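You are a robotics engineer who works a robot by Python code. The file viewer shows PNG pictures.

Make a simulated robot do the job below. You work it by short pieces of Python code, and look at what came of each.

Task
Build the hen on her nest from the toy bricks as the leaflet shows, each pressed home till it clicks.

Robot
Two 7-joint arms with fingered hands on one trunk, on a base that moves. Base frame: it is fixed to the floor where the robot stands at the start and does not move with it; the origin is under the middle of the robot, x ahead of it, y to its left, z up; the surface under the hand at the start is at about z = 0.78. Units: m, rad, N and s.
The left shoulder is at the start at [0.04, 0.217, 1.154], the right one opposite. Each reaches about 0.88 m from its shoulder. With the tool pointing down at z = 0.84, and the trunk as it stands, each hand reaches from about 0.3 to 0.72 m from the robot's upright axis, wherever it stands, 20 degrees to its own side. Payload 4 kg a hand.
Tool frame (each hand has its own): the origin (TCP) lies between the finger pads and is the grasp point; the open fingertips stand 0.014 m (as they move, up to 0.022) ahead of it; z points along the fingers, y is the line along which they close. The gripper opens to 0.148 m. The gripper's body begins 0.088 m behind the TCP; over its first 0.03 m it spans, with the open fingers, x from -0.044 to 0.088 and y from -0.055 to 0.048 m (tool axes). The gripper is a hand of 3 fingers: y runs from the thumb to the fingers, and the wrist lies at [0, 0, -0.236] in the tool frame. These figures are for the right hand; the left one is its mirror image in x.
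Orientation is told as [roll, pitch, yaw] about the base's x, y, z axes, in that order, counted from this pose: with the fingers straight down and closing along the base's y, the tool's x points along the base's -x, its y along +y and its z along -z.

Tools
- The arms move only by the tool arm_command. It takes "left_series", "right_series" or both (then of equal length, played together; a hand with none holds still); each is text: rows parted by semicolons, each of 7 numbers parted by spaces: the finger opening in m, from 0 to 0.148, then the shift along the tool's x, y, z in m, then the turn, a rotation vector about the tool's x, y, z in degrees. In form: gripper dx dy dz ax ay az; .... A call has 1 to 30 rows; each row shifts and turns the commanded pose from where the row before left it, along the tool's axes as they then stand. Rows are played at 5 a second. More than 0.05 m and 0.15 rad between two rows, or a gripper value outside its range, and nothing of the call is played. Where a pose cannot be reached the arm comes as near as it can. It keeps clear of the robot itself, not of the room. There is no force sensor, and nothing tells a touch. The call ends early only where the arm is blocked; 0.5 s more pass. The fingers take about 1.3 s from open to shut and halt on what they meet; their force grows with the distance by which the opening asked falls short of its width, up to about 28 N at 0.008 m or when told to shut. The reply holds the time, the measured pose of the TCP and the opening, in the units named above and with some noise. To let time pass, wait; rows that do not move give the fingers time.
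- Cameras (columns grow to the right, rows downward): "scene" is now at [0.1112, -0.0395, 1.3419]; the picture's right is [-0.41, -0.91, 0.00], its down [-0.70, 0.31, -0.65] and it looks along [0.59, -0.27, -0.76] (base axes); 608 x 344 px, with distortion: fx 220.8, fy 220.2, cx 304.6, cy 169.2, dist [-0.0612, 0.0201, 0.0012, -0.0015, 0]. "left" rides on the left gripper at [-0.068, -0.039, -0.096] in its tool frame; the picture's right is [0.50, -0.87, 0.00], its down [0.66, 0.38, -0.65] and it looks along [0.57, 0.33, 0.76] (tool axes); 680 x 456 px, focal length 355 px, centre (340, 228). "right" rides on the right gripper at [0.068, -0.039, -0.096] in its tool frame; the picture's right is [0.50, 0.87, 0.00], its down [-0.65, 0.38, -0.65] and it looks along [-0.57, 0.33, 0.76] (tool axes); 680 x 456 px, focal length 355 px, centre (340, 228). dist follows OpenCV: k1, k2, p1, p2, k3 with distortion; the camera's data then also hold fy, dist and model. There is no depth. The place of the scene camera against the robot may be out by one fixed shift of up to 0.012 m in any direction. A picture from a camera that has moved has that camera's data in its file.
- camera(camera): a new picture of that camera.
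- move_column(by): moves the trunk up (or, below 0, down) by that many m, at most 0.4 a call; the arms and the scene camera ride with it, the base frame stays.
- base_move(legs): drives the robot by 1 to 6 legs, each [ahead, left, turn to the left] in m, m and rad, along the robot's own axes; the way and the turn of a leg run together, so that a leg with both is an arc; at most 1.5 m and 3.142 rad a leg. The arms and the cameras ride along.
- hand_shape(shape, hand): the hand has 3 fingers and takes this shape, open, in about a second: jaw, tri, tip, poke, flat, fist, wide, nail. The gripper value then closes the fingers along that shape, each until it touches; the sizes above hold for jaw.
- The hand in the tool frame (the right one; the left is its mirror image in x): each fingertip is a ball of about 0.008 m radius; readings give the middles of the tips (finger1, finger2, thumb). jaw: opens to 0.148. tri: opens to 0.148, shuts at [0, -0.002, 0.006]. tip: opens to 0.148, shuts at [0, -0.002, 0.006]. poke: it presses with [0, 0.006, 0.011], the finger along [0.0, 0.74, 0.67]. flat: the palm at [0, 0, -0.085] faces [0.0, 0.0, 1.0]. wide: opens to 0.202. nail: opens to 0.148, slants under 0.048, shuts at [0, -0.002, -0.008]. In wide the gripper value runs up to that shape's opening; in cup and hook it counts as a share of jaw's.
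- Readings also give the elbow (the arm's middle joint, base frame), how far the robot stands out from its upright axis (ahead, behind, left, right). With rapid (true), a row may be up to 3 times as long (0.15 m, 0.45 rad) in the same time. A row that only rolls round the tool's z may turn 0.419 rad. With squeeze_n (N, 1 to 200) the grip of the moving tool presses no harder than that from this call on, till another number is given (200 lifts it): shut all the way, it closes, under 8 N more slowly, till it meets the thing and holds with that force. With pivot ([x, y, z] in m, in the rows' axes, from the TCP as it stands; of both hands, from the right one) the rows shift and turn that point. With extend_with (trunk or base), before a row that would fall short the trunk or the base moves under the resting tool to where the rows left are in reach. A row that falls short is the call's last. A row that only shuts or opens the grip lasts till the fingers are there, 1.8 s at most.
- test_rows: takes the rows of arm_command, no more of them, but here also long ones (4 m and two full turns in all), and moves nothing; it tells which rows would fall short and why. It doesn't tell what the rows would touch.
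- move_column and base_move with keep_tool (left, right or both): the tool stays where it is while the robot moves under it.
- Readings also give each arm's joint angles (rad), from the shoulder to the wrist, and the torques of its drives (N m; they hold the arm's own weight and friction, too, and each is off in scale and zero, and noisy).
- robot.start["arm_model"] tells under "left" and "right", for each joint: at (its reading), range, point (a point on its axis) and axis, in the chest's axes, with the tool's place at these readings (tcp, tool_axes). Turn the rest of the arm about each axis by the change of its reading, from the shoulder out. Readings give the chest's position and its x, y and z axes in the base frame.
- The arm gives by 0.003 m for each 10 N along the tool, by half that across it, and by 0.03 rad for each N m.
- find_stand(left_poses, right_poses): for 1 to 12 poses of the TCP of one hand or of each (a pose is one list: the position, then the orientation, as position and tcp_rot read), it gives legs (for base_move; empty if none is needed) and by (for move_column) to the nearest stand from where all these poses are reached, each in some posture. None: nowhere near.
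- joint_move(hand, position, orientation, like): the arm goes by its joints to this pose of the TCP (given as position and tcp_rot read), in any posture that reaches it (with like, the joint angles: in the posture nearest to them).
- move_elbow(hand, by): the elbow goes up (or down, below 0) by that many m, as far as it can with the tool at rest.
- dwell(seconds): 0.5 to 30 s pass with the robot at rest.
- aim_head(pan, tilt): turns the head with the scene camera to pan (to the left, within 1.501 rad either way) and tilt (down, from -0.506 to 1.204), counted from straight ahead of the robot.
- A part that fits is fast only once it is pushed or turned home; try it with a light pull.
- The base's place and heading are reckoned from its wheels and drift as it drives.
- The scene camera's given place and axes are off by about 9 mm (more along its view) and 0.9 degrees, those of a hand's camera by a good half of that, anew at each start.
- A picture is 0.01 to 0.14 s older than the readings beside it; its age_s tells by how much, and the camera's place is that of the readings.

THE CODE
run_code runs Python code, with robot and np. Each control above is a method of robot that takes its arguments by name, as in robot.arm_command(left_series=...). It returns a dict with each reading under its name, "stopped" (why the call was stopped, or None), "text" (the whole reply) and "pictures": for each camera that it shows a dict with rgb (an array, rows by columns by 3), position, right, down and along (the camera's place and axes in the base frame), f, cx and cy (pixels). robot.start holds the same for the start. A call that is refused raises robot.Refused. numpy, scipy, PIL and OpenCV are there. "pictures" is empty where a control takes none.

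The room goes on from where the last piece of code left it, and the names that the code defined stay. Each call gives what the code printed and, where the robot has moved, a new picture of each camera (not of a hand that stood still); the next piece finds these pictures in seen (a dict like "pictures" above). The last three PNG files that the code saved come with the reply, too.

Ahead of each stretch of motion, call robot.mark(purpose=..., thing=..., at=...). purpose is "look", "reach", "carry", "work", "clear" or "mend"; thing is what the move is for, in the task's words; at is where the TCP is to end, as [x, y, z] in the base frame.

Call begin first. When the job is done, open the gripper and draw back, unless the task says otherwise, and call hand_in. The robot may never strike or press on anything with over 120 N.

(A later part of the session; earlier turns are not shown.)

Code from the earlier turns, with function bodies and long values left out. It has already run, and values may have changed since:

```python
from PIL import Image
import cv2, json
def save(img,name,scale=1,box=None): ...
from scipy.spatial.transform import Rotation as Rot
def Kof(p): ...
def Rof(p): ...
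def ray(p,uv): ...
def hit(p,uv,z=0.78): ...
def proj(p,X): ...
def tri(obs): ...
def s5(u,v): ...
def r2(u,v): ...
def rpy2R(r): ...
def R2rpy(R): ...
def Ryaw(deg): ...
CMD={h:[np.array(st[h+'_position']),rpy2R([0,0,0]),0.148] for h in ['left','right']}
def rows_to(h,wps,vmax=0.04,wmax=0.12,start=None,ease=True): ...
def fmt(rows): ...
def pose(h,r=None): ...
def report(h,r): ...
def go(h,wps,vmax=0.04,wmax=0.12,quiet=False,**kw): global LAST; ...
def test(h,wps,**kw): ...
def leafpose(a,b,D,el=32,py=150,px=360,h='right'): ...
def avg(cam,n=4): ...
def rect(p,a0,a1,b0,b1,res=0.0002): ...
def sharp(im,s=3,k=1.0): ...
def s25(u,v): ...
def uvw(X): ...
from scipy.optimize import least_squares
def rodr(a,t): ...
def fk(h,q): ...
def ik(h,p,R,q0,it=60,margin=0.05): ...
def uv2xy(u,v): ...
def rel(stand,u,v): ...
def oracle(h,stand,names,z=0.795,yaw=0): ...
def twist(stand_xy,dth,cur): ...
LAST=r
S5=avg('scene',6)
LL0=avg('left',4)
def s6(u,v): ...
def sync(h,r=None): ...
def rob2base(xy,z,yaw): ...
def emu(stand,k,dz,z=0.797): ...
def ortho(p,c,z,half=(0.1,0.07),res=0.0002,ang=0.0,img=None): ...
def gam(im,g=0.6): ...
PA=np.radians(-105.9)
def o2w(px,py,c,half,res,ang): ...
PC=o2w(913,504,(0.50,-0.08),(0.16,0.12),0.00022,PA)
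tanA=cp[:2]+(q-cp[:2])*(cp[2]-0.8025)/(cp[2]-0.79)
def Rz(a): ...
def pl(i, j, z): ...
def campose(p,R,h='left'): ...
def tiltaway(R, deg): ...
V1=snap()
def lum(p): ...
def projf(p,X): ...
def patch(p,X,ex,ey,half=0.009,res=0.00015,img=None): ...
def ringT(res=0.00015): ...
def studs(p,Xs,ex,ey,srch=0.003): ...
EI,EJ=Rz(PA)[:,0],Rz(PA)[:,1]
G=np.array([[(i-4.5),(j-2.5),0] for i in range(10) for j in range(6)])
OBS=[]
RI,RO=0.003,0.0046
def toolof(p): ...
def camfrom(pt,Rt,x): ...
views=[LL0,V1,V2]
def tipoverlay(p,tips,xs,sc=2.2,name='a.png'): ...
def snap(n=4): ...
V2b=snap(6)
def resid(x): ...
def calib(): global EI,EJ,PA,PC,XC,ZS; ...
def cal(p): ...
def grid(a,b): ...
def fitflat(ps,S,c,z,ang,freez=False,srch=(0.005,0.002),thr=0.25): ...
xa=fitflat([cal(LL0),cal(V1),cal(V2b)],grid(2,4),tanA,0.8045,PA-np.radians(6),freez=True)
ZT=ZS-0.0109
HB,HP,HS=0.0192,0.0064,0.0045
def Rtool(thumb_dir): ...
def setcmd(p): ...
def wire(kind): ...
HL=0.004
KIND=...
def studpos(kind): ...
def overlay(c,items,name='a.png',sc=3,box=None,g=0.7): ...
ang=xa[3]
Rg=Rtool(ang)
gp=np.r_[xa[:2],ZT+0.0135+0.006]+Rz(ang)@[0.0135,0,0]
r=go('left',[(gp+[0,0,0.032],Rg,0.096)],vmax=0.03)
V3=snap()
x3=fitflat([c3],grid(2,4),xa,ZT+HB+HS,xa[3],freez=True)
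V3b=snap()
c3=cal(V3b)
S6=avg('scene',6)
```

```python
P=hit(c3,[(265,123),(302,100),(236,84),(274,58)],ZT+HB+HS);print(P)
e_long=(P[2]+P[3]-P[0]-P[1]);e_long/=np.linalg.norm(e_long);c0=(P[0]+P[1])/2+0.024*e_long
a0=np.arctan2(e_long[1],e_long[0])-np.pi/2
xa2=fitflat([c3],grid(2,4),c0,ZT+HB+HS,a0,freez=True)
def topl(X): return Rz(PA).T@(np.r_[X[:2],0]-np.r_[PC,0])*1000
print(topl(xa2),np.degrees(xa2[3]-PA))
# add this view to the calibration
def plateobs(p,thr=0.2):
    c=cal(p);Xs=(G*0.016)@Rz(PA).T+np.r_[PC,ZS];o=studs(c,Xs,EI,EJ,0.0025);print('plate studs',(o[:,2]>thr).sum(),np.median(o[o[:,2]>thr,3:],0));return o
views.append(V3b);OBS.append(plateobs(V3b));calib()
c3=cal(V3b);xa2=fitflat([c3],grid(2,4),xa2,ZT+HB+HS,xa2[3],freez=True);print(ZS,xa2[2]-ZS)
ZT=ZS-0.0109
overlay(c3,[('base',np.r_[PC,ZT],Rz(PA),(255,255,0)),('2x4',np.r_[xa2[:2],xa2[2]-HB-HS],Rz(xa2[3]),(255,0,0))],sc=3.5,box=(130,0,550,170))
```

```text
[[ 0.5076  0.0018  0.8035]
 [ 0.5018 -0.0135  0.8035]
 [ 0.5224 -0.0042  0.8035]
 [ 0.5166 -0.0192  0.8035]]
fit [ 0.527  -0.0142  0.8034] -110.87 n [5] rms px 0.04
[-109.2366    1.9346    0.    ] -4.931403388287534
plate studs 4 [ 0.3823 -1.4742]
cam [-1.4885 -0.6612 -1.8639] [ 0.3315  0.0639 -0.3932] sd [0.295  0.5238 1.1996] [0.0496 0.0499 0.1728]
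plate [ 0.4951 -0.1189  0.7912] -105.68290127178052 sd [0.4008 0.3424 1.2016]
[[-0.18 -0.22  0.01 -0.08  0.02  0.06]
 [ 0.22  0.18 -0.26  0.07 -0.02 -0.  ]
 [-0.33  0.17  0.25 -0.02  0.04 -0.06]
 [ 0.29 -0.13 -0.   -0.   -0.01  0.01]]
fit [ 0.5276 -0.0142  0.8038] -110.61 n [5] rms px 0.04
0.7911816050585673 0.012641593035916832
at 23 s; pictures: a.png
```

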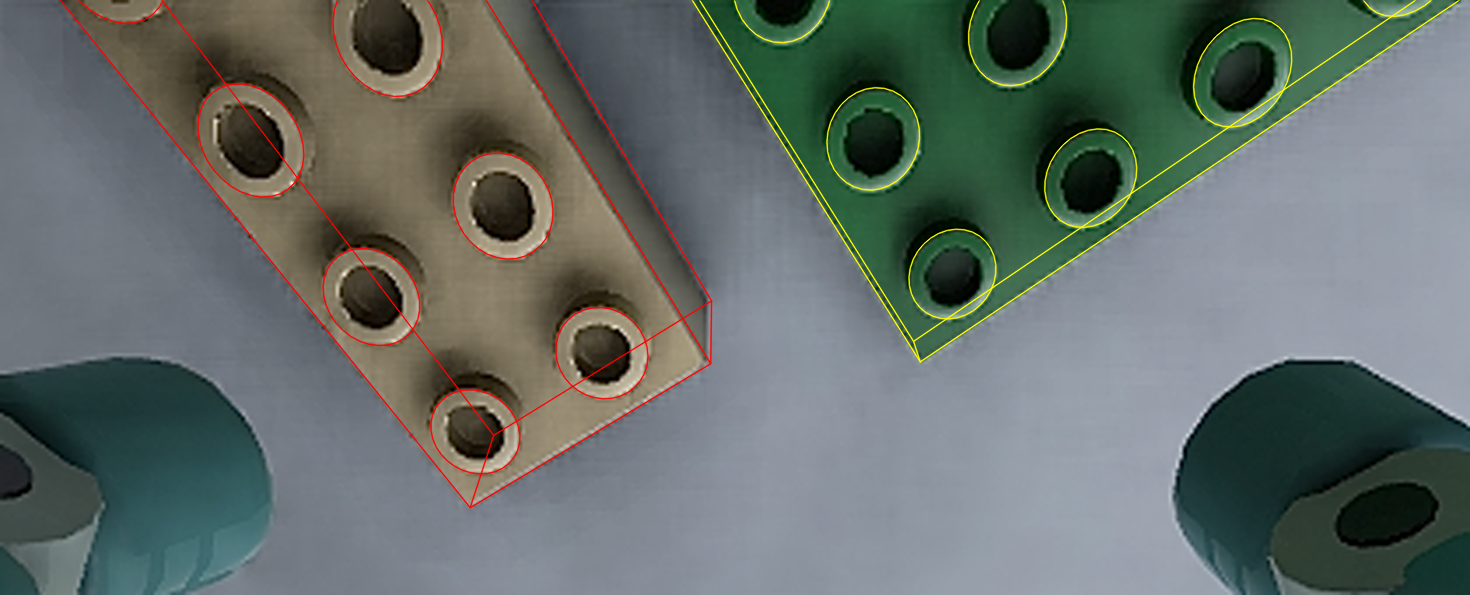

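```python
ang=xa2[3];Rg=Rtool(ang+np.pi);gp=np.r_[xa2[:2],ZT+0.0135+0.006]-Rz(ang)@[0.0135,0,0]
robot.mark(purpose='reach',thing='tan 2x4 brick',at=gp.tolist())
r=robot.move_column(by=0.11,keep_tool='left');LAST=r;print(r['left_position'],r['left_joint angles'],r['left_elbow'],r['trunk travel left (down, up)'],r['stopped'])
V=snap();setcmd(V)
Rmid=Rz(np.radians(-90))@V['Rt']
wps=[((V['pt']+gp+[0,0,0.032])/2+[0,0,0.005],Rmid,0.096,5),(gp+[0,0,0.032],Rg,0.096,5)]
def rows_to(h,wps,vmax=0.04,wmax=0.12,start=None):
    p,R,g=[np.copy(x) for x in (start or CMD[h])];rows=[]
    for w in wps:
        p1=np.array(w[0],float) if w[0] is not None else p;R1=w[1] if w[1] is not None else R;g1=w[2] if w[2] is not None else g
        rv=Rot.from_matrix(R.T@R1).as_rotvec()
        n=w[3] if len(w)>3 else max(1,int(np.ceil(max(np.linalg.norm(p1-p)/vmax,np.linalg.norm(rv)/wmax))))
        pa,Ra,ga=p.copy(),R.copy(),g
        for i in range(1,n+1):
            s=i/n;pn=pa+(p1-pa)*s;Rn=Ra@Rot.from_rotvec(rv*s).as_matrix()
            rows.append([ga+(g1-ga)*s,*(R.T@(pn-p)),*np.degrees(Rot.from_matrix(R.T@Rn).as_rotvec())])
            p,R=pn,Rn
        g=g1
    return rows,[p,R,float(g)]
wps=[(w[0],w[1],w[2],11) for w in wps]
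test('left',wps+[(gp,Rg,0.096,2)]);
```

```text
[0.4742, 0.0045, 0.829] [0.942, 0.674, -1.583, 2.241, -2.826, 1.902, 1.429] [0.6763, -0.1848, 1.0853] [-0.435, 0.071] None
24 every row is in reach
left fingertips at the last pose, as now bent (base frame): [[0.477, -0.012, 0.795], [0.567, -0.045, 0.794], [0.551, 0.051, 0.794]]
at 25 s; pictures: scene, right
```

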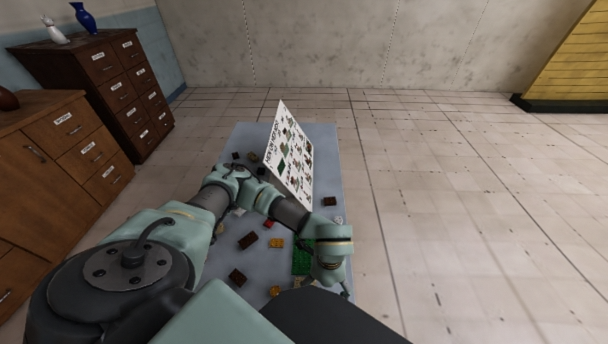

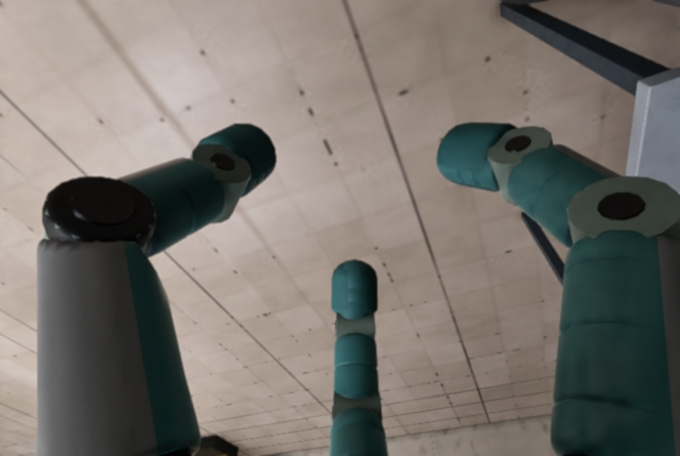

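```python
LC=hit(S5,s6(465,390),1.029)[0];print('leaflet corner',LC,topl(LC))
r=robot.move_elbow(hand='left',by=0.17);LAST=r;print(r['left_position'],r['left_joint angles'],r['left_elbow'],r['stopped'])
V=snap();setcmd(V)
rows,end=rows_to('left',wps);print(robot.test_rows(left_series=fmt(rows))['text'])
```

```text
leaflet corner [ 0.5713 -0.3103  1.029 ] [163.6945 125.1763   0.    ]
[0.4729, 0.0047, 0.8288] [1.604, 0.382, -2.473, 2.238, -2.487, 1.049, 2.262] [0.5443, -0.1885, 1.2557] None
every row is in reach
left fingertips at the last pose, as now bent (base frame): [[0.478, -0.01, 0.824], [0.568, -0.044, 0.824], [0.552, 0.052, 0.824]]
at 27 s; pictures: scene
```

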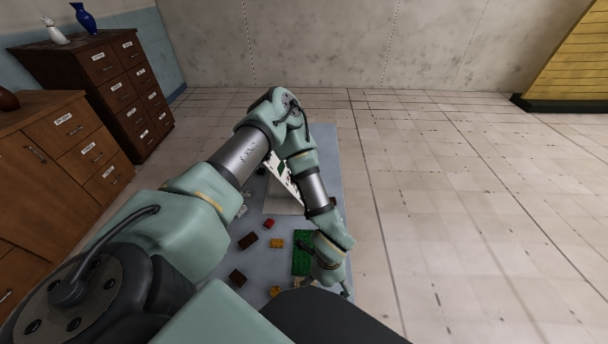

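```python
def arm(r=None):
    r=r or LAST;print('  q',r['left_joint angles'],'elbow',r['left_elbow'],'tips',r['left_fingertips'])
r=go('left',wps);arm()
V4=snap();print(V4['settle'],(V4['pt']-CMD['left'][0])*1000,np.degrees(Rot.from_matrix(V4['Rt']@CMD['left'][1].T).as_rotvec()))
c4=cal(V4);x4=fitflat([c4],grid(2,4),xa2,ZT+HB+HS,xa2[3],freez=True);o=plateobs(V4)
overlay(c4,[('base',np.r_[PC,ZT],Rz(PA),(255,255,0)),('2x4',np.r_[x4[:2],x4[2]-HB-HS],Rz(x4[3]),(255,0,0))],sc=2,box=(0,0,680,456))
```

```text
t 32.2 stop None pos [0.5324 0.0006 0.8295] err mm [ 0.   2.1 -2.3] rot err deg [ 0.01 -0.31 -0.05] w 0.095
  q [1.401, 0.672, -2.272, 2.379, -2.684, 1.374, -1.124] elbow [0.6442, -0.2229, 1.1936] tips [[-0.0477, 0.0281, 0.0052], [0.0479, 0.0285, 0.0062], [0.0004, -0.0567, 0.0054]]
1 [-0.9393  2.1038 -1.2609] [-0.0192 -0.3174 -0.0833]
fit [ 0.5273 -0.0151  0.8043] -110.74 n [8] rms px 0.07
plate studs 40 [ 1.3478 -0.3716]
at 32 s; pictures: scene, left, a.png
```

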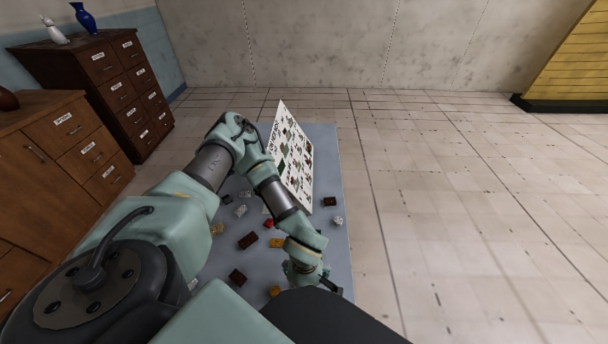

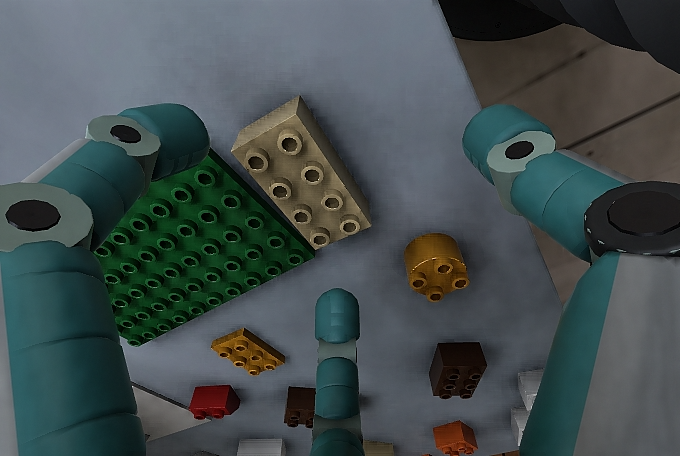

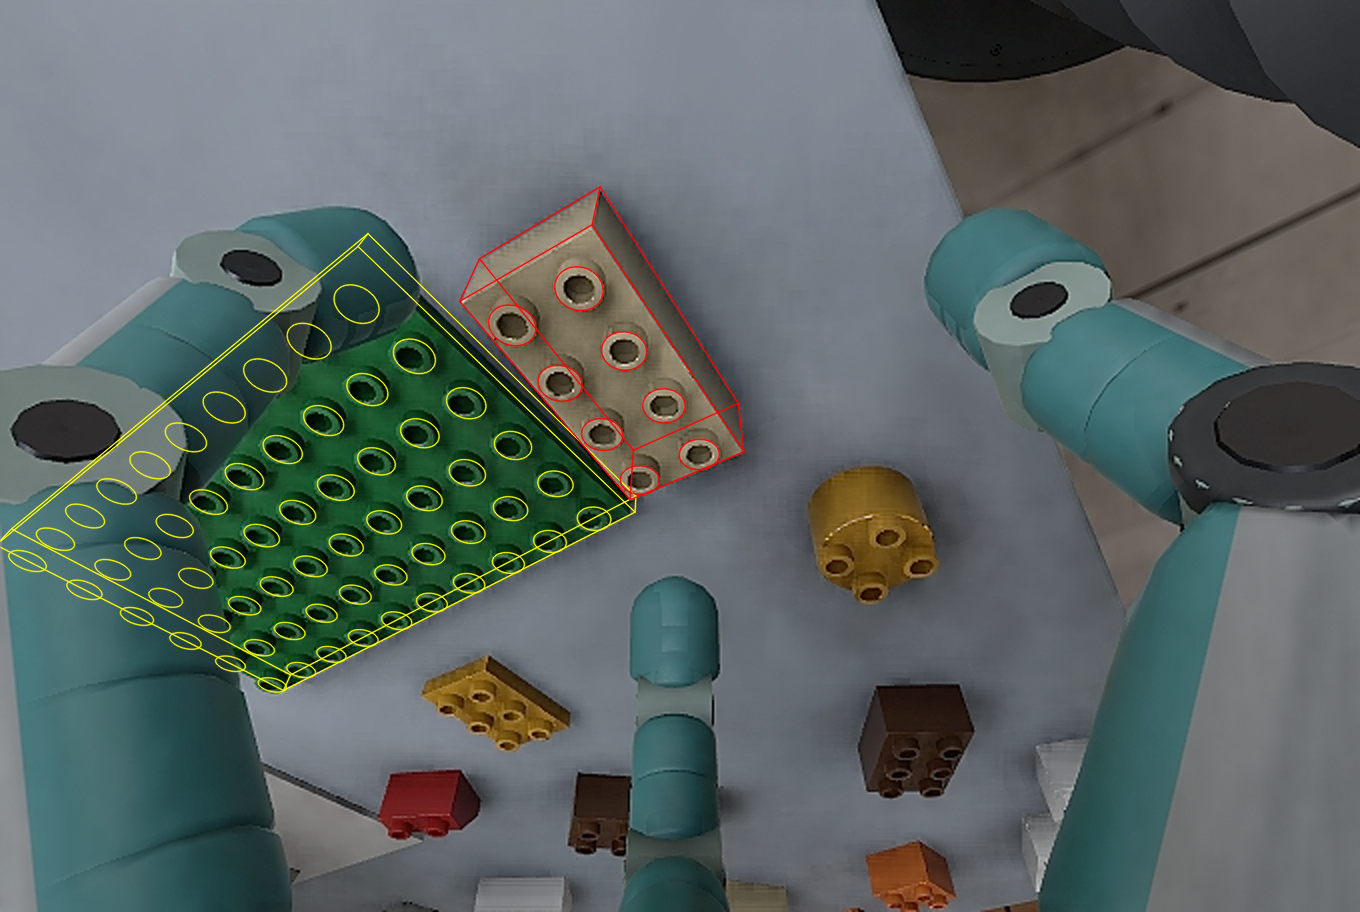

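```python
o=plateobs(V4,0.2)
def fingermask(p):
    f=cv2.GaussianBlur(p['rgb'],(0,0),1).astype(np.float32);R_,G_,B_=f[...,0],f[...,1],f[...,2]
    m=(G_>1.35*R_+3)&(B_>0.8*G_)&(B_<1.25*G_)
    return cv2.morphologyEx(m.astype(np.uint8),cv2.MORPH_OPEN,np.ones((5,5),np.uint8))
good=(o[:,2]>0.4)&(np.hypot(o[:,3]-1.35,o[:,4]+0.37)<0.7);o[~good,2]=0;print(good.sum())
views.append(V4);OBS.append(o);calib();ZT=ZS-0.0109
c4=cal(V4);x4=fitflat([c4],grid(2,4),xa2,ZT+HB+HS,xa2[3],freez=True);print(x4[2]-ZS)
setcmd(V4)
ang=x4[3];Rg=Rtool(ang+np.pi);gp=np.r_[x4[:2],ZT+0.0135+0.006]-Rz(ang)@[0.0135,0,0]
r=go('left',[(gp,Rg,0.096,3)]);arm()
V=snap(2);print((V['pt']-gp)*1000)
r=go('left',[(None,None,0.0,1)],squeeze_n=15);arm()
V5=snap();print((V5['pt']-gp)*1000)
c5=cal(V5);x5=fitflat([c5],grid(2,4),x4,ZT+HB+HS,x4[3],freez=True)
overlay(c5,[('2x4',np.r_[x5[:2],x5[2]-HB-HS],Rz(x5[3]),(255,0,0))],sc=3,box=(100,40,580,400))
```

```text
plate studs 40 [ 1.3478 -0.3716]
40
cam [-1.3473 -1.2679 -1.1572] [ 0.3507  0.0588 -0.2497] sd [0.2278 0.2615 1.1189] [0.0408 0.0407 0.1123]
plate [ 0.4945 -0.1192  0.7905] -105.84381125082517 sd [0.2244 0.1676 1.1204]
[[-0.19 -0.34  0.05 -0.1   0.01  0.03]
 [ 0.22 -0.01 -0.28  0.07 -0.02 -0.02]
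 [-0.49  0.11  0.3  -0.01  0.04 -0.08]
 [ 0.28  0.1   0.01  0.01 -0.01 -0.  ]
 [ 0.19  0.14 -0.07  0.03 -0.01  0.06]]
fit [ 0.5274 -0.0147  0.8036] -110.89 n [8] rms px 0.07
0.013093424655915675
t 33.5 stop None pos [ 0.5338 -0.0032  0.7996] err mm [ 1.6 -1.1  0.5] rot err deg [0.13 0.19 0.29] w 0.095
  q [1.33, 0.672, -2.283, 2.302, -2.731, 1.323, -1.127] elbow [0.6497, -0.2147, 1.1739] tips [[-0.0477, 0.0281, 0.0052], [0.0479, 0.0285, 0.0062], [0.0004, -0.0567, 0.0054]]
[ 0.3281 -1.9646  0.3085]
t 37.7 stop None pos [ 0.5335 -0.0029  0.8004] err mm [ 1.3 -0.8  1.3] rot err deg [0.13 0.19 0.29] w 0.0341
  q [1.33, 0.67, -2.283, 2.304, -2.733, 1.325, -1.126] elbow [0.6521, -0.2137, 1.1739] tips [[-0.0347, 0.0176, 0.005], [0.0372, 0.0199, 0.0053], [-0.0004, -0.0031, 0.0034]]
[0.3363 0.64   0.5351]
fit [ 0.5258 -0.0194  0.8037] -108.55 n [4] rms px 1.14
at 38 s; pictures: scene, left, a.png
```

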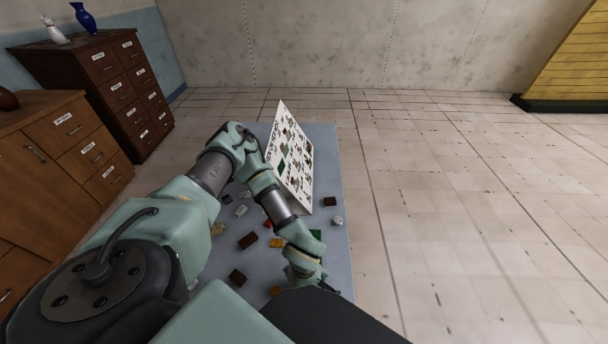

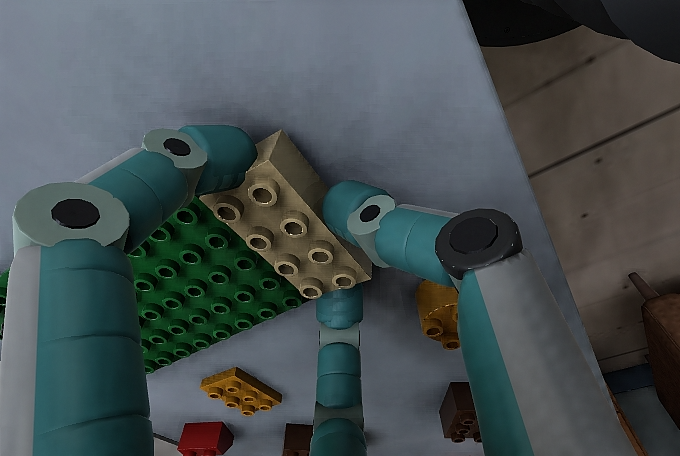

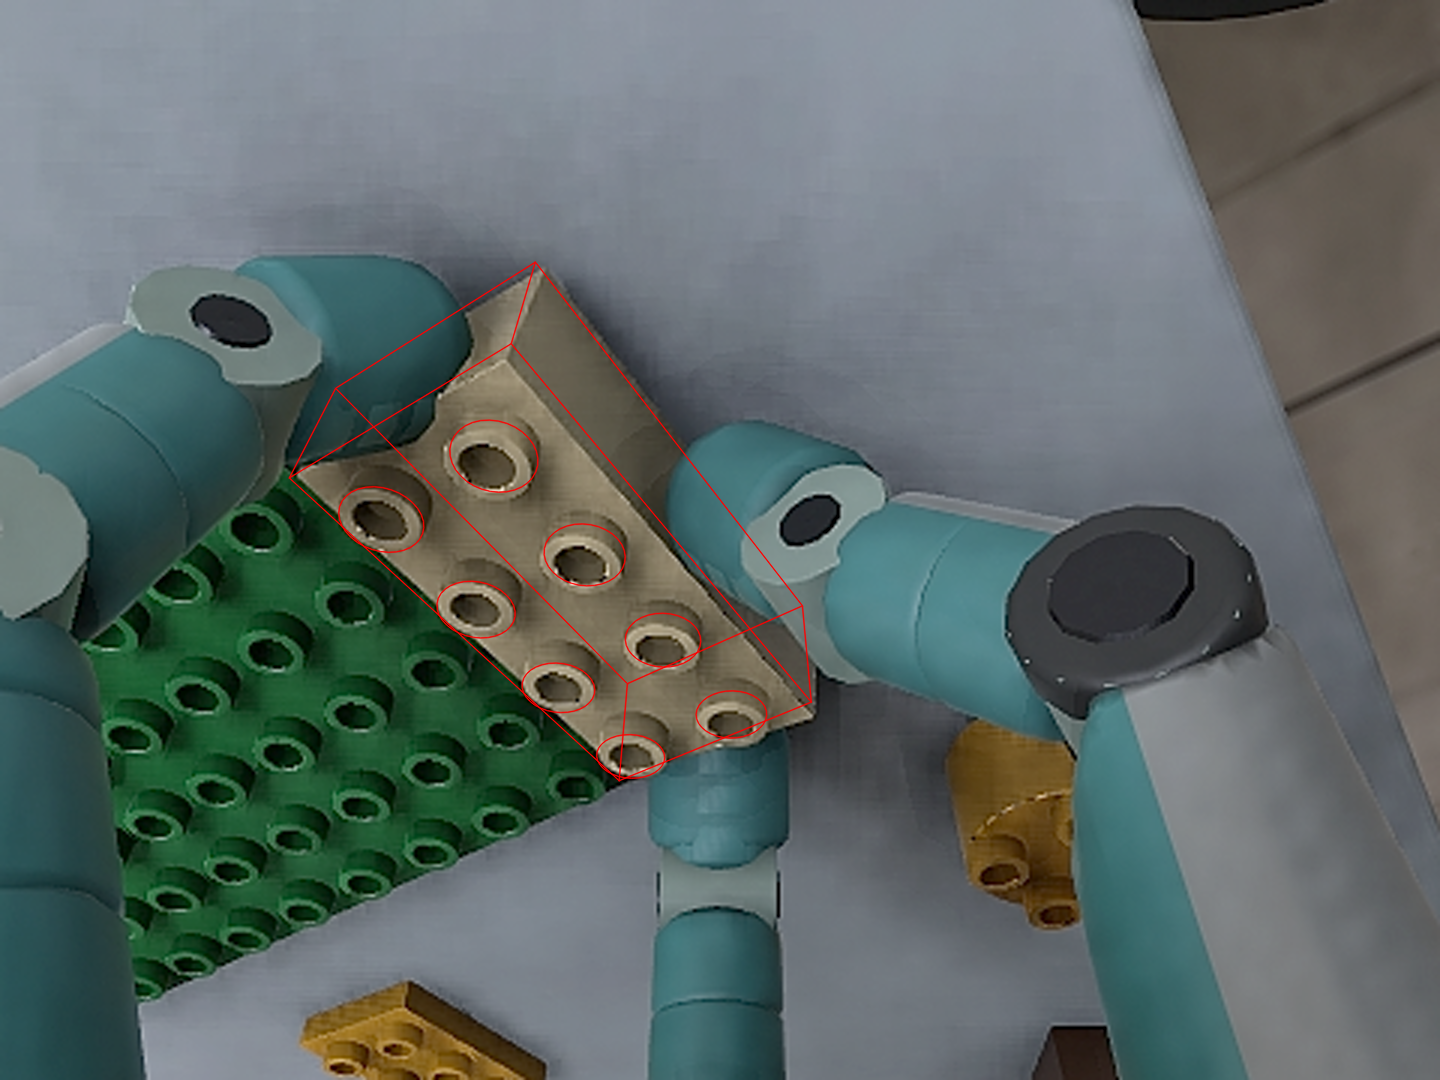

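```python
def fit6(c,kind,t,R,srch=(0.004,0.002,0.0012),thr=0.25,prior=None,verbose=True,sel=None):
    S=studpos(kind)
    if sel is not None:S=S[sel]
    cen=S.mean(0)
    for sr in srch:
        P=S@R.T+t;o=studs(c,P,R[:,0],R[:,1],sr);m=o[:,2]>thr
        if m.sum()<2: print('few studs',o[:,2].round(2));return t,R,None
        c0=R@cen+t
        def T(y):
            Rn=Rot.from_rotvec(y[3:]).as_matrix()@R;return c0+y[:3]-Rn@cen,Rn
        def f(y):
            tn,Rn=T(y);return np.r_[(projf(c,S[m]@Rn.T+tn)-o[m,:2]).ravel(),y[:3]/0.05,y[3:]/2]
        s=least_squares(f,np.zeros(6),x_scale=[.001]*3+[.03]*3,loss='cauchy',f_scale=0.4);t,R=T(s.x)
    e=np.hypot(*s.fun[:-6].reshape(-1,2).T)
    if verbose: print(kind,'n',m.sum(),'med px',np.median(e).round(2),'max',e.max().round(2))
    return t,R,(m,e)
def show(t,R,lab=''):
    print(lab,'plate frame mm',np.r_[topl(t)[:2],(t[2]-ZT)*1000].round(2),'rpy',Rot.from_matrix(Rz(PA).T@R).as_euler('xyz',degrees=True).round(2))
for p in(V4,V,V5):
    c=cal(p);t,R,_=fit6(c,'base',np.r_[PC,ZT],Rz(PA),(0.003,0.0012),thr=0.4);show(t,R,'base')
best=None
for roll in(-15,-8,0,8,15):
    R=Rz(x5[3])@Rot.from_euler('y',roll,degrees=True).as_matrix();t=x5[:3]-R@[0,0,HB+HS]
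    t,R,q=fit6(c5,'2x4',t,R);show(t,R,roll)
    if q is not None and (best is None or (q[1]<0.4).sum()>best[0]):best=((q[1]<0.4).sum(),t,R)
_,tb,Rb=best
overlay(c5,[('2x4',tb,Rb,(255,0,0))])
```

```text
base n 40 med px 0.09 max 0.29
base plate frame mm [ 0.21 -0.29  0.15] rpy [-0.   -0.03 -0.06]
base n 30 med px 0.06 max 0.24
base plate frame mm [ 1.53  0.7  -0.51] rpy [-0.    0.04 -0.02]
base n 24 med px 0.06 max 0.17
base plate frame mm [-0.42  0.32 -0.53] rpy [ 0.08 -0.04 -0.05]
2x4 n 8 med px 0.05 max 0.1
-15 plate frame mm [-106.86    3.19    1.21] rpy [ 0.47  6.4  -2.02]
2x4 n 8 med px 0.05 max 0.1
-8 plate frame mm [-106.86    3.19    1.21] rpy [ 0.47  6.4  -2.03]
2x4 n 8 med px 0.05 max 0.1
0 plate frame mm [-106.86    3.19    1.21] rpy [ 0.47  6.4  -2.03]
2x4 n 8 med px 0.05 max 0.1
8 plate frame mm [-106.86    3.19    1.21] rpy [ 0.47  6.4  -2.03]
2x4 n 8 med px 0.05 max 0.1
15 plate frame mm [-106.86    3.19    1.21] rpy [ 0.46  6.4  -2.03]
at 38 s; pictures: a.png
```

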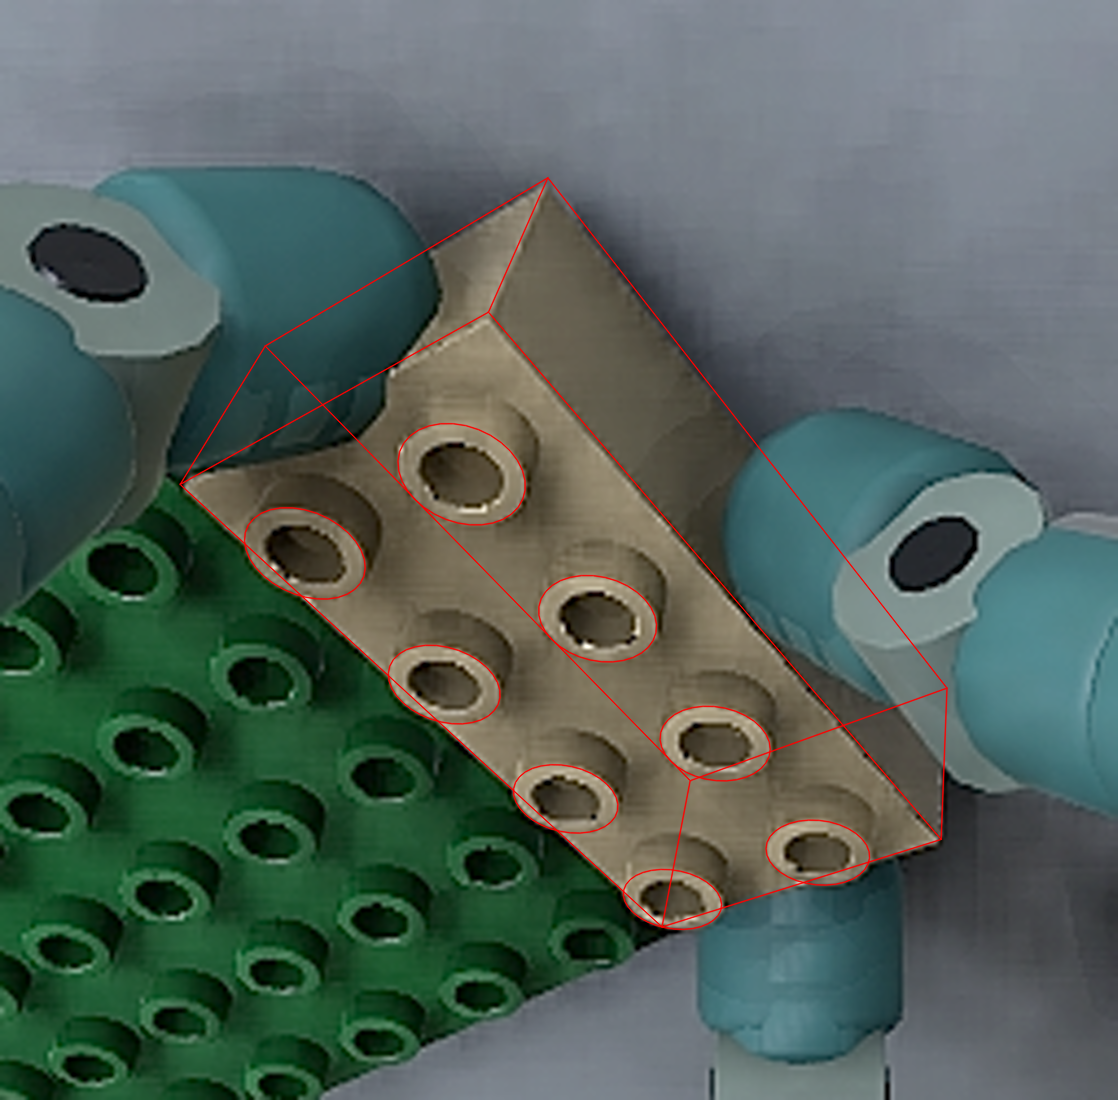

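```python
def inhand(c,t,R): return c['Rt'].T@(t-c['pt']),c['Rt'].T@R
def toolfor(H,t,R):
    Rt=R@H[1].T;return t-Rt@H[0],Rt
def slot(i,j,z,rot=0):
    """brick bottom centre at stud-grid coordinates i,j (edges), z mm above the plate's top"""
    return pl((i-5)*16,(j-3)*16,ZT+HP+z/1000),Rz(PA+np.radians(rot))
H=inhand(c5,tb,Rb);print(H[0]*1000)
T=slot(6,3,0);pt,Rt=toolfor(H,T[0]+[0,0,0.011],T[1])
robot.mark(purpose='carry',thing='tan 2x4 brick',at=toolfor(H,*T)[0].tolist())
p0=CMD['left'][0].copy()
r=go('left',[(p0+[0,0,0.025],None,0.0,2),(pt+[0,0,0.012],Rt,0.0,5),(pt,Rt,0.0,2)]);arm()
V6=snap();c6=cal(V6)
tb,Rb,_=fit6(c6,'2x4',c6['pt']+c6['Rt']@H[0],c6['Rt']@H[1]);show(tb,Rb,'brick');H=inhand(c6,tb,Rb);print(H[0]*1000)
tp,Rp,_=fit6(c6,'base',np.r_[PC,ZT],Rz(PA),(0.003,0.0012),thr=0.4);show(tp,Rp,'base')
overlay(c6,[('base',tp,Rp,(255,255,0)),('2x4',tb,Rb,(255,0,0))],sc=2,box=(0,0,680,456))
```

```text
[ 0.1375 16.8345 18.8314]
t 40.2 stop None pos [ 0.4975 -0.1182  0.8139] err mm [ 1.4 -1.5  0.1] rot err deg [0.06 0.43 0.09] w 0.0331
  q [1.44, 0.805, -2.229, 2.107, -2.567, 1.225, -1.393] elbow [0.6889, -0.2315, 1.2131] tips [[-0.0331, 0.0206, 0.0052], [0.036, 0.0186, 0.0048], [0.0005, -0.0039, 0.004]]
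2x4 n 8 med px 0.11 max 0.21
brick plate frame mm [16.32  0.08 17.7 ] rpy [-0.13 -1.72  1.12]
[ 0.1127 17.1075 18.9552]
base n 28 med px 0.1 max 0.29
base plate frame mm [-0.9  -0.06  0.16] rpy [ 0.01  0.02 -0.01]
at 40 s; pictures: scene, left, a.png
```

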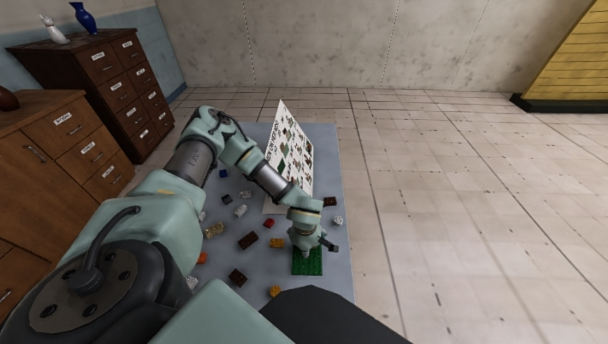

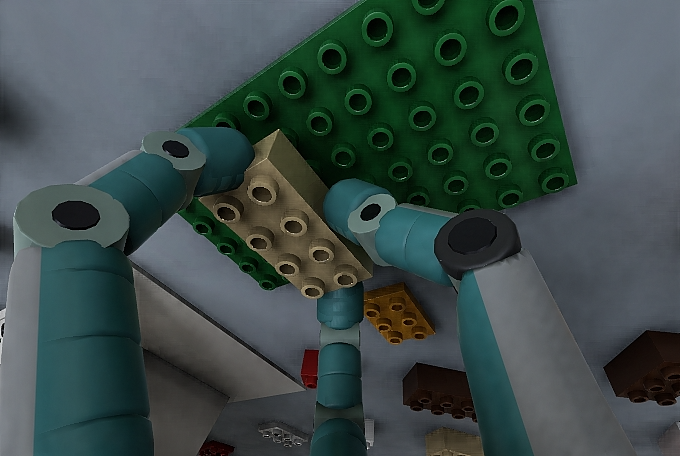

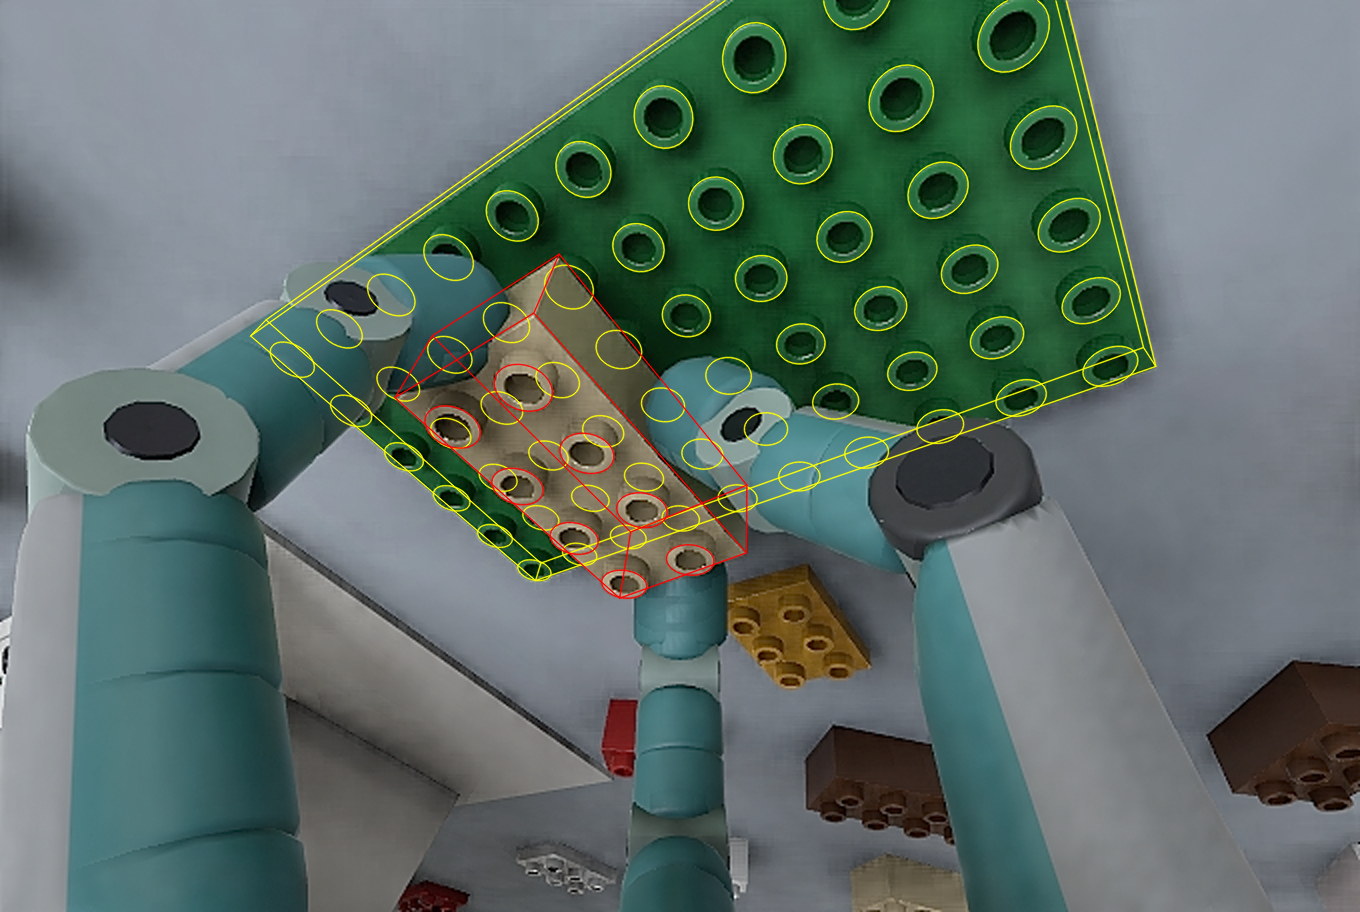

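```python
BUILT=[]   # (kind,i,j,z,rot)
def relslot(i,j,z,rot=0): return np.array([(i-5)*0.016,(j-3)*0.016,HP+z/1000]),Rz(np.radians(rot))
def measure(kind,H,tgt,pic=None,name='a.png',thr=0.25,sel=None):
    p=pic or snap();c=cal(p)
    tb,Rb,q=fit6(c,kind,c['pt']+c['Rt']@H[0],c['Rt']@H[1],thr=thr,sel=sel)
    tp,Rp=fitbase(c)
    ts,Rs=relslot(*tgt);tt,Rtg=tp+Rp@ts,Rp@Rs
    e=Rp.T@(tb-tt)*1000;er=np.degrees(Rp.T@Rot.from_matrix(Rb@Rtg.T).as_rotvec())
    Hn=inhand(c,tb,Rb)
    print('OFF mm',e.round(2),'deg',er.round(2),'| in hand',(Hn[0]*1000).round(1),'| base',topl(tp)[:2].round(1),round((tp[2]-ZT)*1000,1),np.degrees(Rot.from_matrix(Rp@Rz(PA).T).as_rotvec()).round(2))
    if name: overlay(c,[('base',tp,Rp,(255,255,0)),(kind,tb,Rb,(255,0,0))],name,sc=2,box=(0,0,680,456))
    return dict(c=c,tb=tb,Rb=Rb,tt=tt,Rtg=Rtg,H=Hn,e=e,er=er,tp=tp,Rp=Rp,p=p)
def fitbase(c):
    tp,Rp,_=fit6(c,'base',np.r_[PC,ZT],Rz(PA),(0.003,0.0012),thr=0.4,verbose=False);return tp,Rp
def corrected(m,dz,fix_tilt=True):
    """commanded pose that takes the measured brick to its target, dz above it"""
    rv=Rot.from_matrix(m['Rtg']@m['Rb'].T).as_rotvec()
    if not fix_tilt: rv[:2]=0
    dR=Rot.from_rotvec(rv).as_matrix();arm_=m['c']['pt']-m['tb']
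    dp=m['tt']+[0,0,dz]-m['tb']+dR@arm_-arm_
    return CMD['left'][0]+dp,dR@CMD['left'][1]
def tq(r=None): return np.array((r or LAST)['left_joint torques'])
tg=(6,3,0,0)
m=measure('2x4',H,tg,V6,None);tq0=tq()
p,R=corrected(m,0.0055)
r=go('left',[(p+[0,0,0.003],R,0.0,1),(p,R,0.0,1)]);m=measure('2x4',m['H'],tg,name=None);print(tq())
```

```text
2x4 n 8 med px 0.11 max 0.2
OFF mm [ 1.21  0.15 11.15] deg [-0.13 -1.74  1.13] | in hand [ 0.1 17.1 19. ] | base [-0.9 -0.1] 0.2 [ 0.02 -0.02 -0.01]
t 41.3 stop None pos [ 0.4966 -0.1172  0.8091] err mm [ 0.2 -1.1  0.4] rot err deg [0.08 0.4  0.35] w 0.0333
2x4 n 8 med px 0.07 max 0.11
OFF mm [-0.03  0.03  5.37] deg [-0.09 -0.35  0.32] | in hand [ 0.2 17.2 19. ] | base [ 0.2 -0. ] 0.1 [ 0.07 -0.01  0.03]
[11.81  0.09  4.76  2.66 -0.31 -0.08 -0.07]
at 41 s; pictures: scene, left
```

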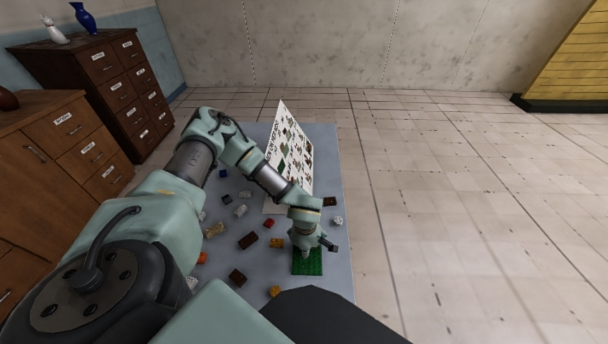

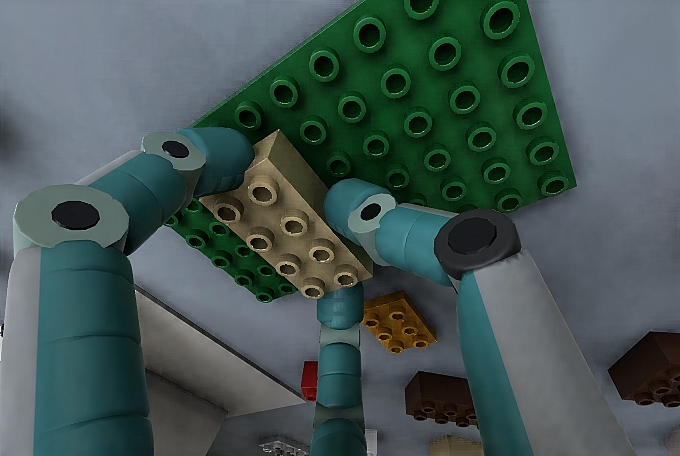

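```python
def force(t0,r=None):
    r=r or LAST;pc,Rc,pts,axs=fk('left',r['left_joint angles']);J=np.cross(axs,pc-pts)
    F=np.linalg.lstsq(J[:4],(tq(r)-t0)[:4],rcond=None)[0];return (np.array(r['chest axes']).T@F).round(1)
tq0=tq();z0=CMD['left'][0][2]-m['e'][2]/1000
robot.mark(purpose='work',thing='tan 2x4 brick',at=[*CMD['left'][0][:2],z0])
def down(d,n=2):
    p=CMD['left'][0].copy();p[2]=z0-d;r=go('left',[(p,None,None,n)]);print('  F',force(tq0),tq(),r['left_fingertips']);return r
down(0.001,3);m=measure('2x4',m['H'],tg,name=None)
down(0.005,2);m=measure('2x4',m['H'],tg)
```

```text
t 42.6 stop None pos [ 0.4971 -0.1169  0.8059] err mm [ 0.7 -0.8  3.5] rot err deg [-0.17  0.73  0.35] w 0.0333
  F [ 2.  -0.9 -3.9] [10.17  0.81  2.96  2.07 -0.26 -0.21 -0.01] [[-0.0349, 0.0195, 0.005], [0.0359, 0.0197, 0.005], [0.0001, -0.0034, 0.0042]]
2x4 n 8 med px 0.06 max 0.16
OFF mm [0.17 0.07 3.26] deg [ 0.02 -0.57 -0.03] | in hand [ 0.1 17.6 18.4] | base [-1.  -0.4] 0.2 [ 0.08 -0.07 -0.  ]
t 43.7 stop None pos [ 0.4965 -0.1184  0.8058] err mm [ 0.1 -2.3  7.4] rot err deg [-0.38  0.8   0.41] w 0.0339
  F [ -0.2  -2.1 -11.6] [ 8.71  0.48  2.26  0.77 -0.39 -0.49 -0.12] [[-0.0342, 0.0201, 0.004], [0.0369, 0.0203, 0.0052], [0.0, -0.0026, 0.0029]]
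2x4 n 8 med px 0.04 max 0.13
OFF mm [0.08 0.03 3.09] deg [ 0.13 -0.12 -0.01] | in hand [ 0.3 17.6 17.3] | base [0.3 0.6] -1.1 [ 0.09 -0.01  0.05]
at 44 s; pictures: scene, left, a.png
```

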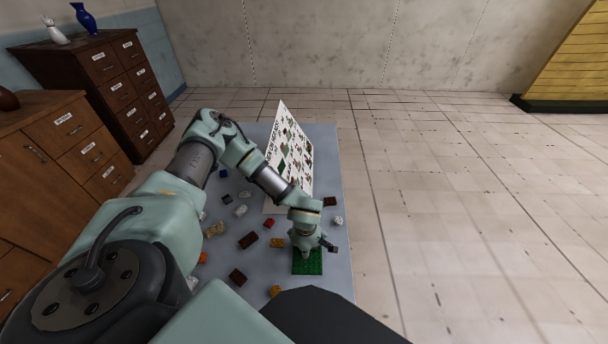

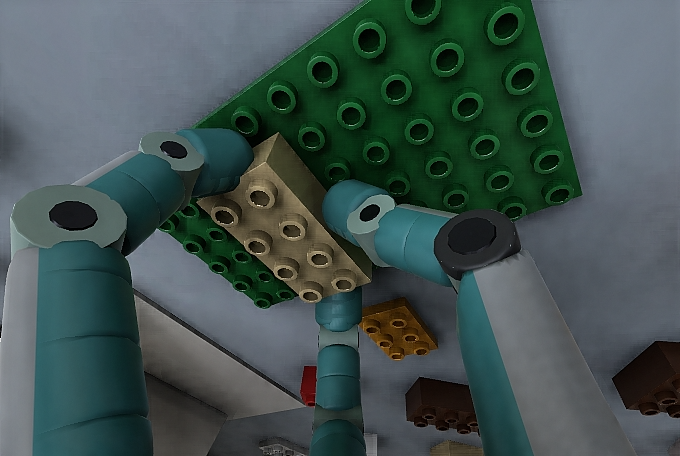

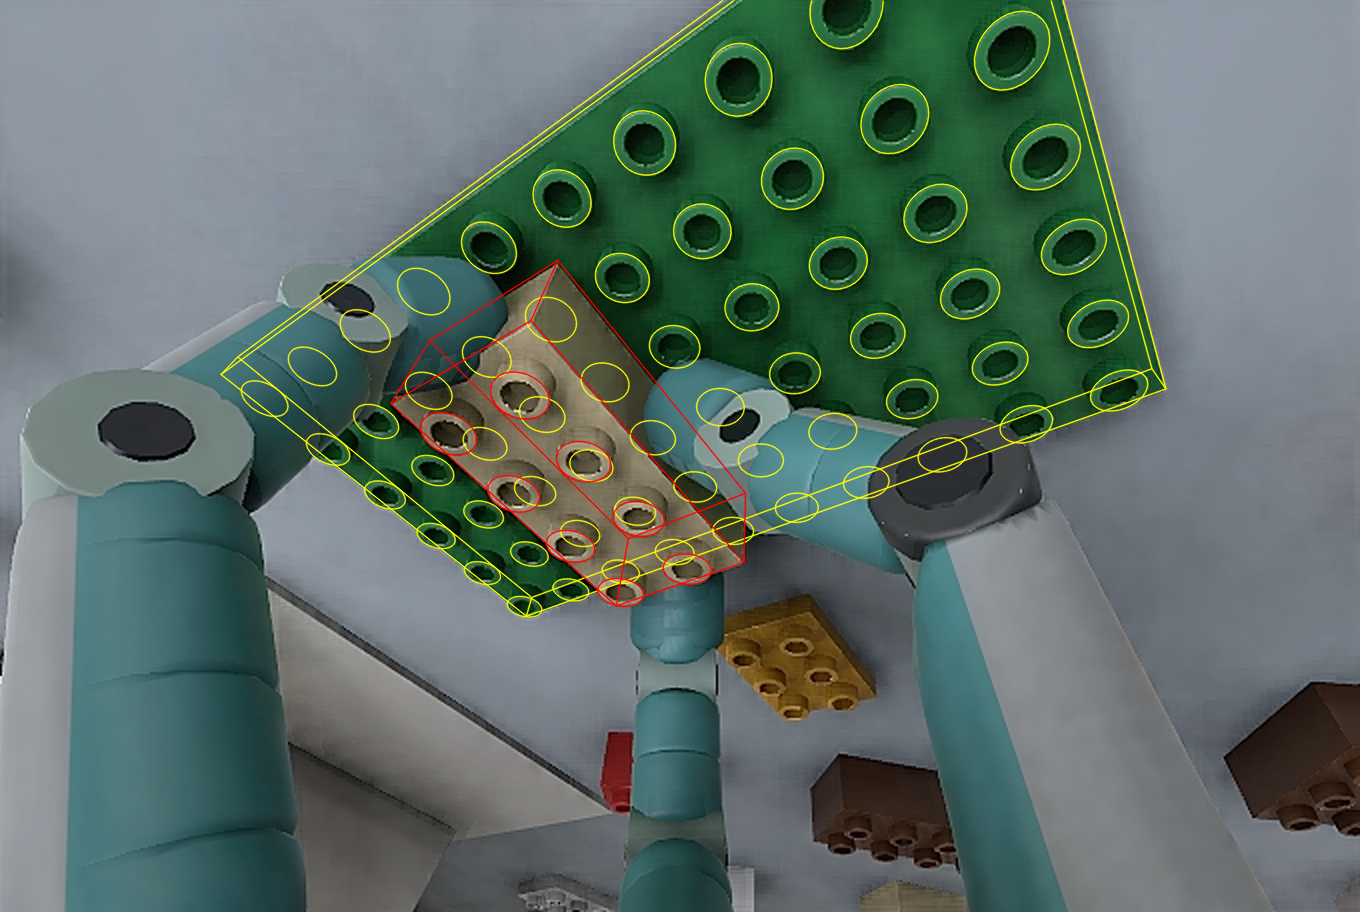

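```python
down(0.010,3);m=measure('2x4',m['H'],tg,name=None)
```

```text
t 44.7 stop None pos [ 0.497  -0.1155  0.8026] err mm [0.6 0.6 9.2] rot err deg [-0.47  0.9   0.18] w 0.0352
  F [ -2.8  -4.4 -19.7] [ 7.55  0.35  1.62 -1.05 -0.39 -0.58 -0.15] [[-0.0342, 0.0201, 0.004], [0.0362, 0.0192, 0.0041], [-0.0001, -0.001, 0.0021]]
2x4 n 8 med px 0.07 max 0.13
OFF mm [0.15 0.   2.87] deg [-0.06  0.1  -0.01] | in hand [ 0.7 18.5 14.6] | base [ 0.7 -0.6] 0.1 [ 0.04 -0.    0.  ]
at 45 s; pictures: scene, left
```

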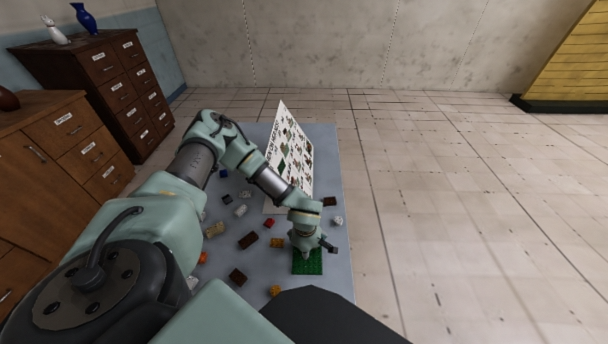

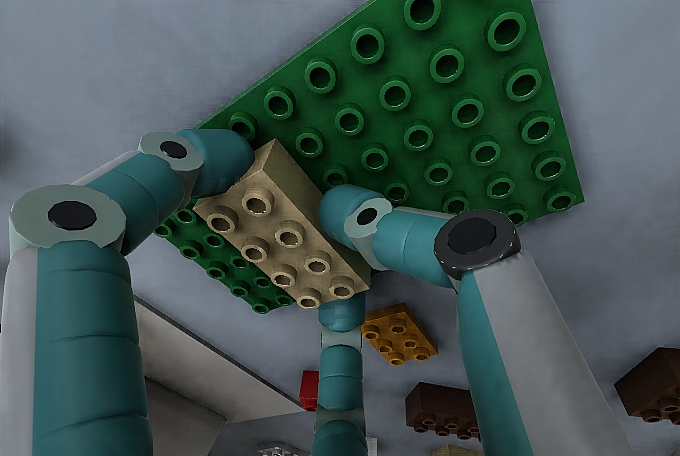

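```python
r=go('left',[(None,None,0.0,1)],squeeze_n=200);print(r['left_fingertips'],force(tq0));m=measure('2x4',m['H'],tg,name=None)
down(0.014,2);m=measure('2x4',m['H'],tg)
```

```text
t 45.3 stop None pos [ 0.497  -0.1157  0.8023] err mm [0.6 0.4 8.9] rot err deg [-0.39  1.11  0.24] w 0.0352
[[-0.0342, 0.0201, 0.004], [0.0375, 0.018, 0.004], [-0.0001, -0.0013, 0.0006]] [ -1.7  -2.8 -17.7]
2x4 n 8 med px 0.12 max 0.2
OFF mm [0.23 0.12 2.74] deg [0.19 0.28 0.08] | in hand [ 0.8 18.4 14.4] | base [0.9 0.6] -1.1 [ 0.06 -0.02 -0.07]
t 46.0 stop None pos [ 0.4969 -0.1153  0.8015] err mm [ 0.5  0.8 12.1] rot err deg [-0.66  1.39  0.25] w 0.0352
  F [ -5.4  -2.9 -27.8] [ 5.31 -0.95  0.85 -1.29 -0.28 -0.74 -0.07] [[-0.0343, 0.0199, 0.004], [0.0375, 0.018, 0.004], [-0.0001, -0.0013, 0.0006]]
2x4 n 8 med px 0.06 max 0.09
OFF mm [ 0.06 -0.07  2.84] deg [ 0.02  0.68 -0.02] | in hand [ 0.8 18.5 13.9] | base [ 0.9 -0.5] -0.4 [ 0.   -0.03  0.04]
at 46 s; pictures: scene, a.png
```

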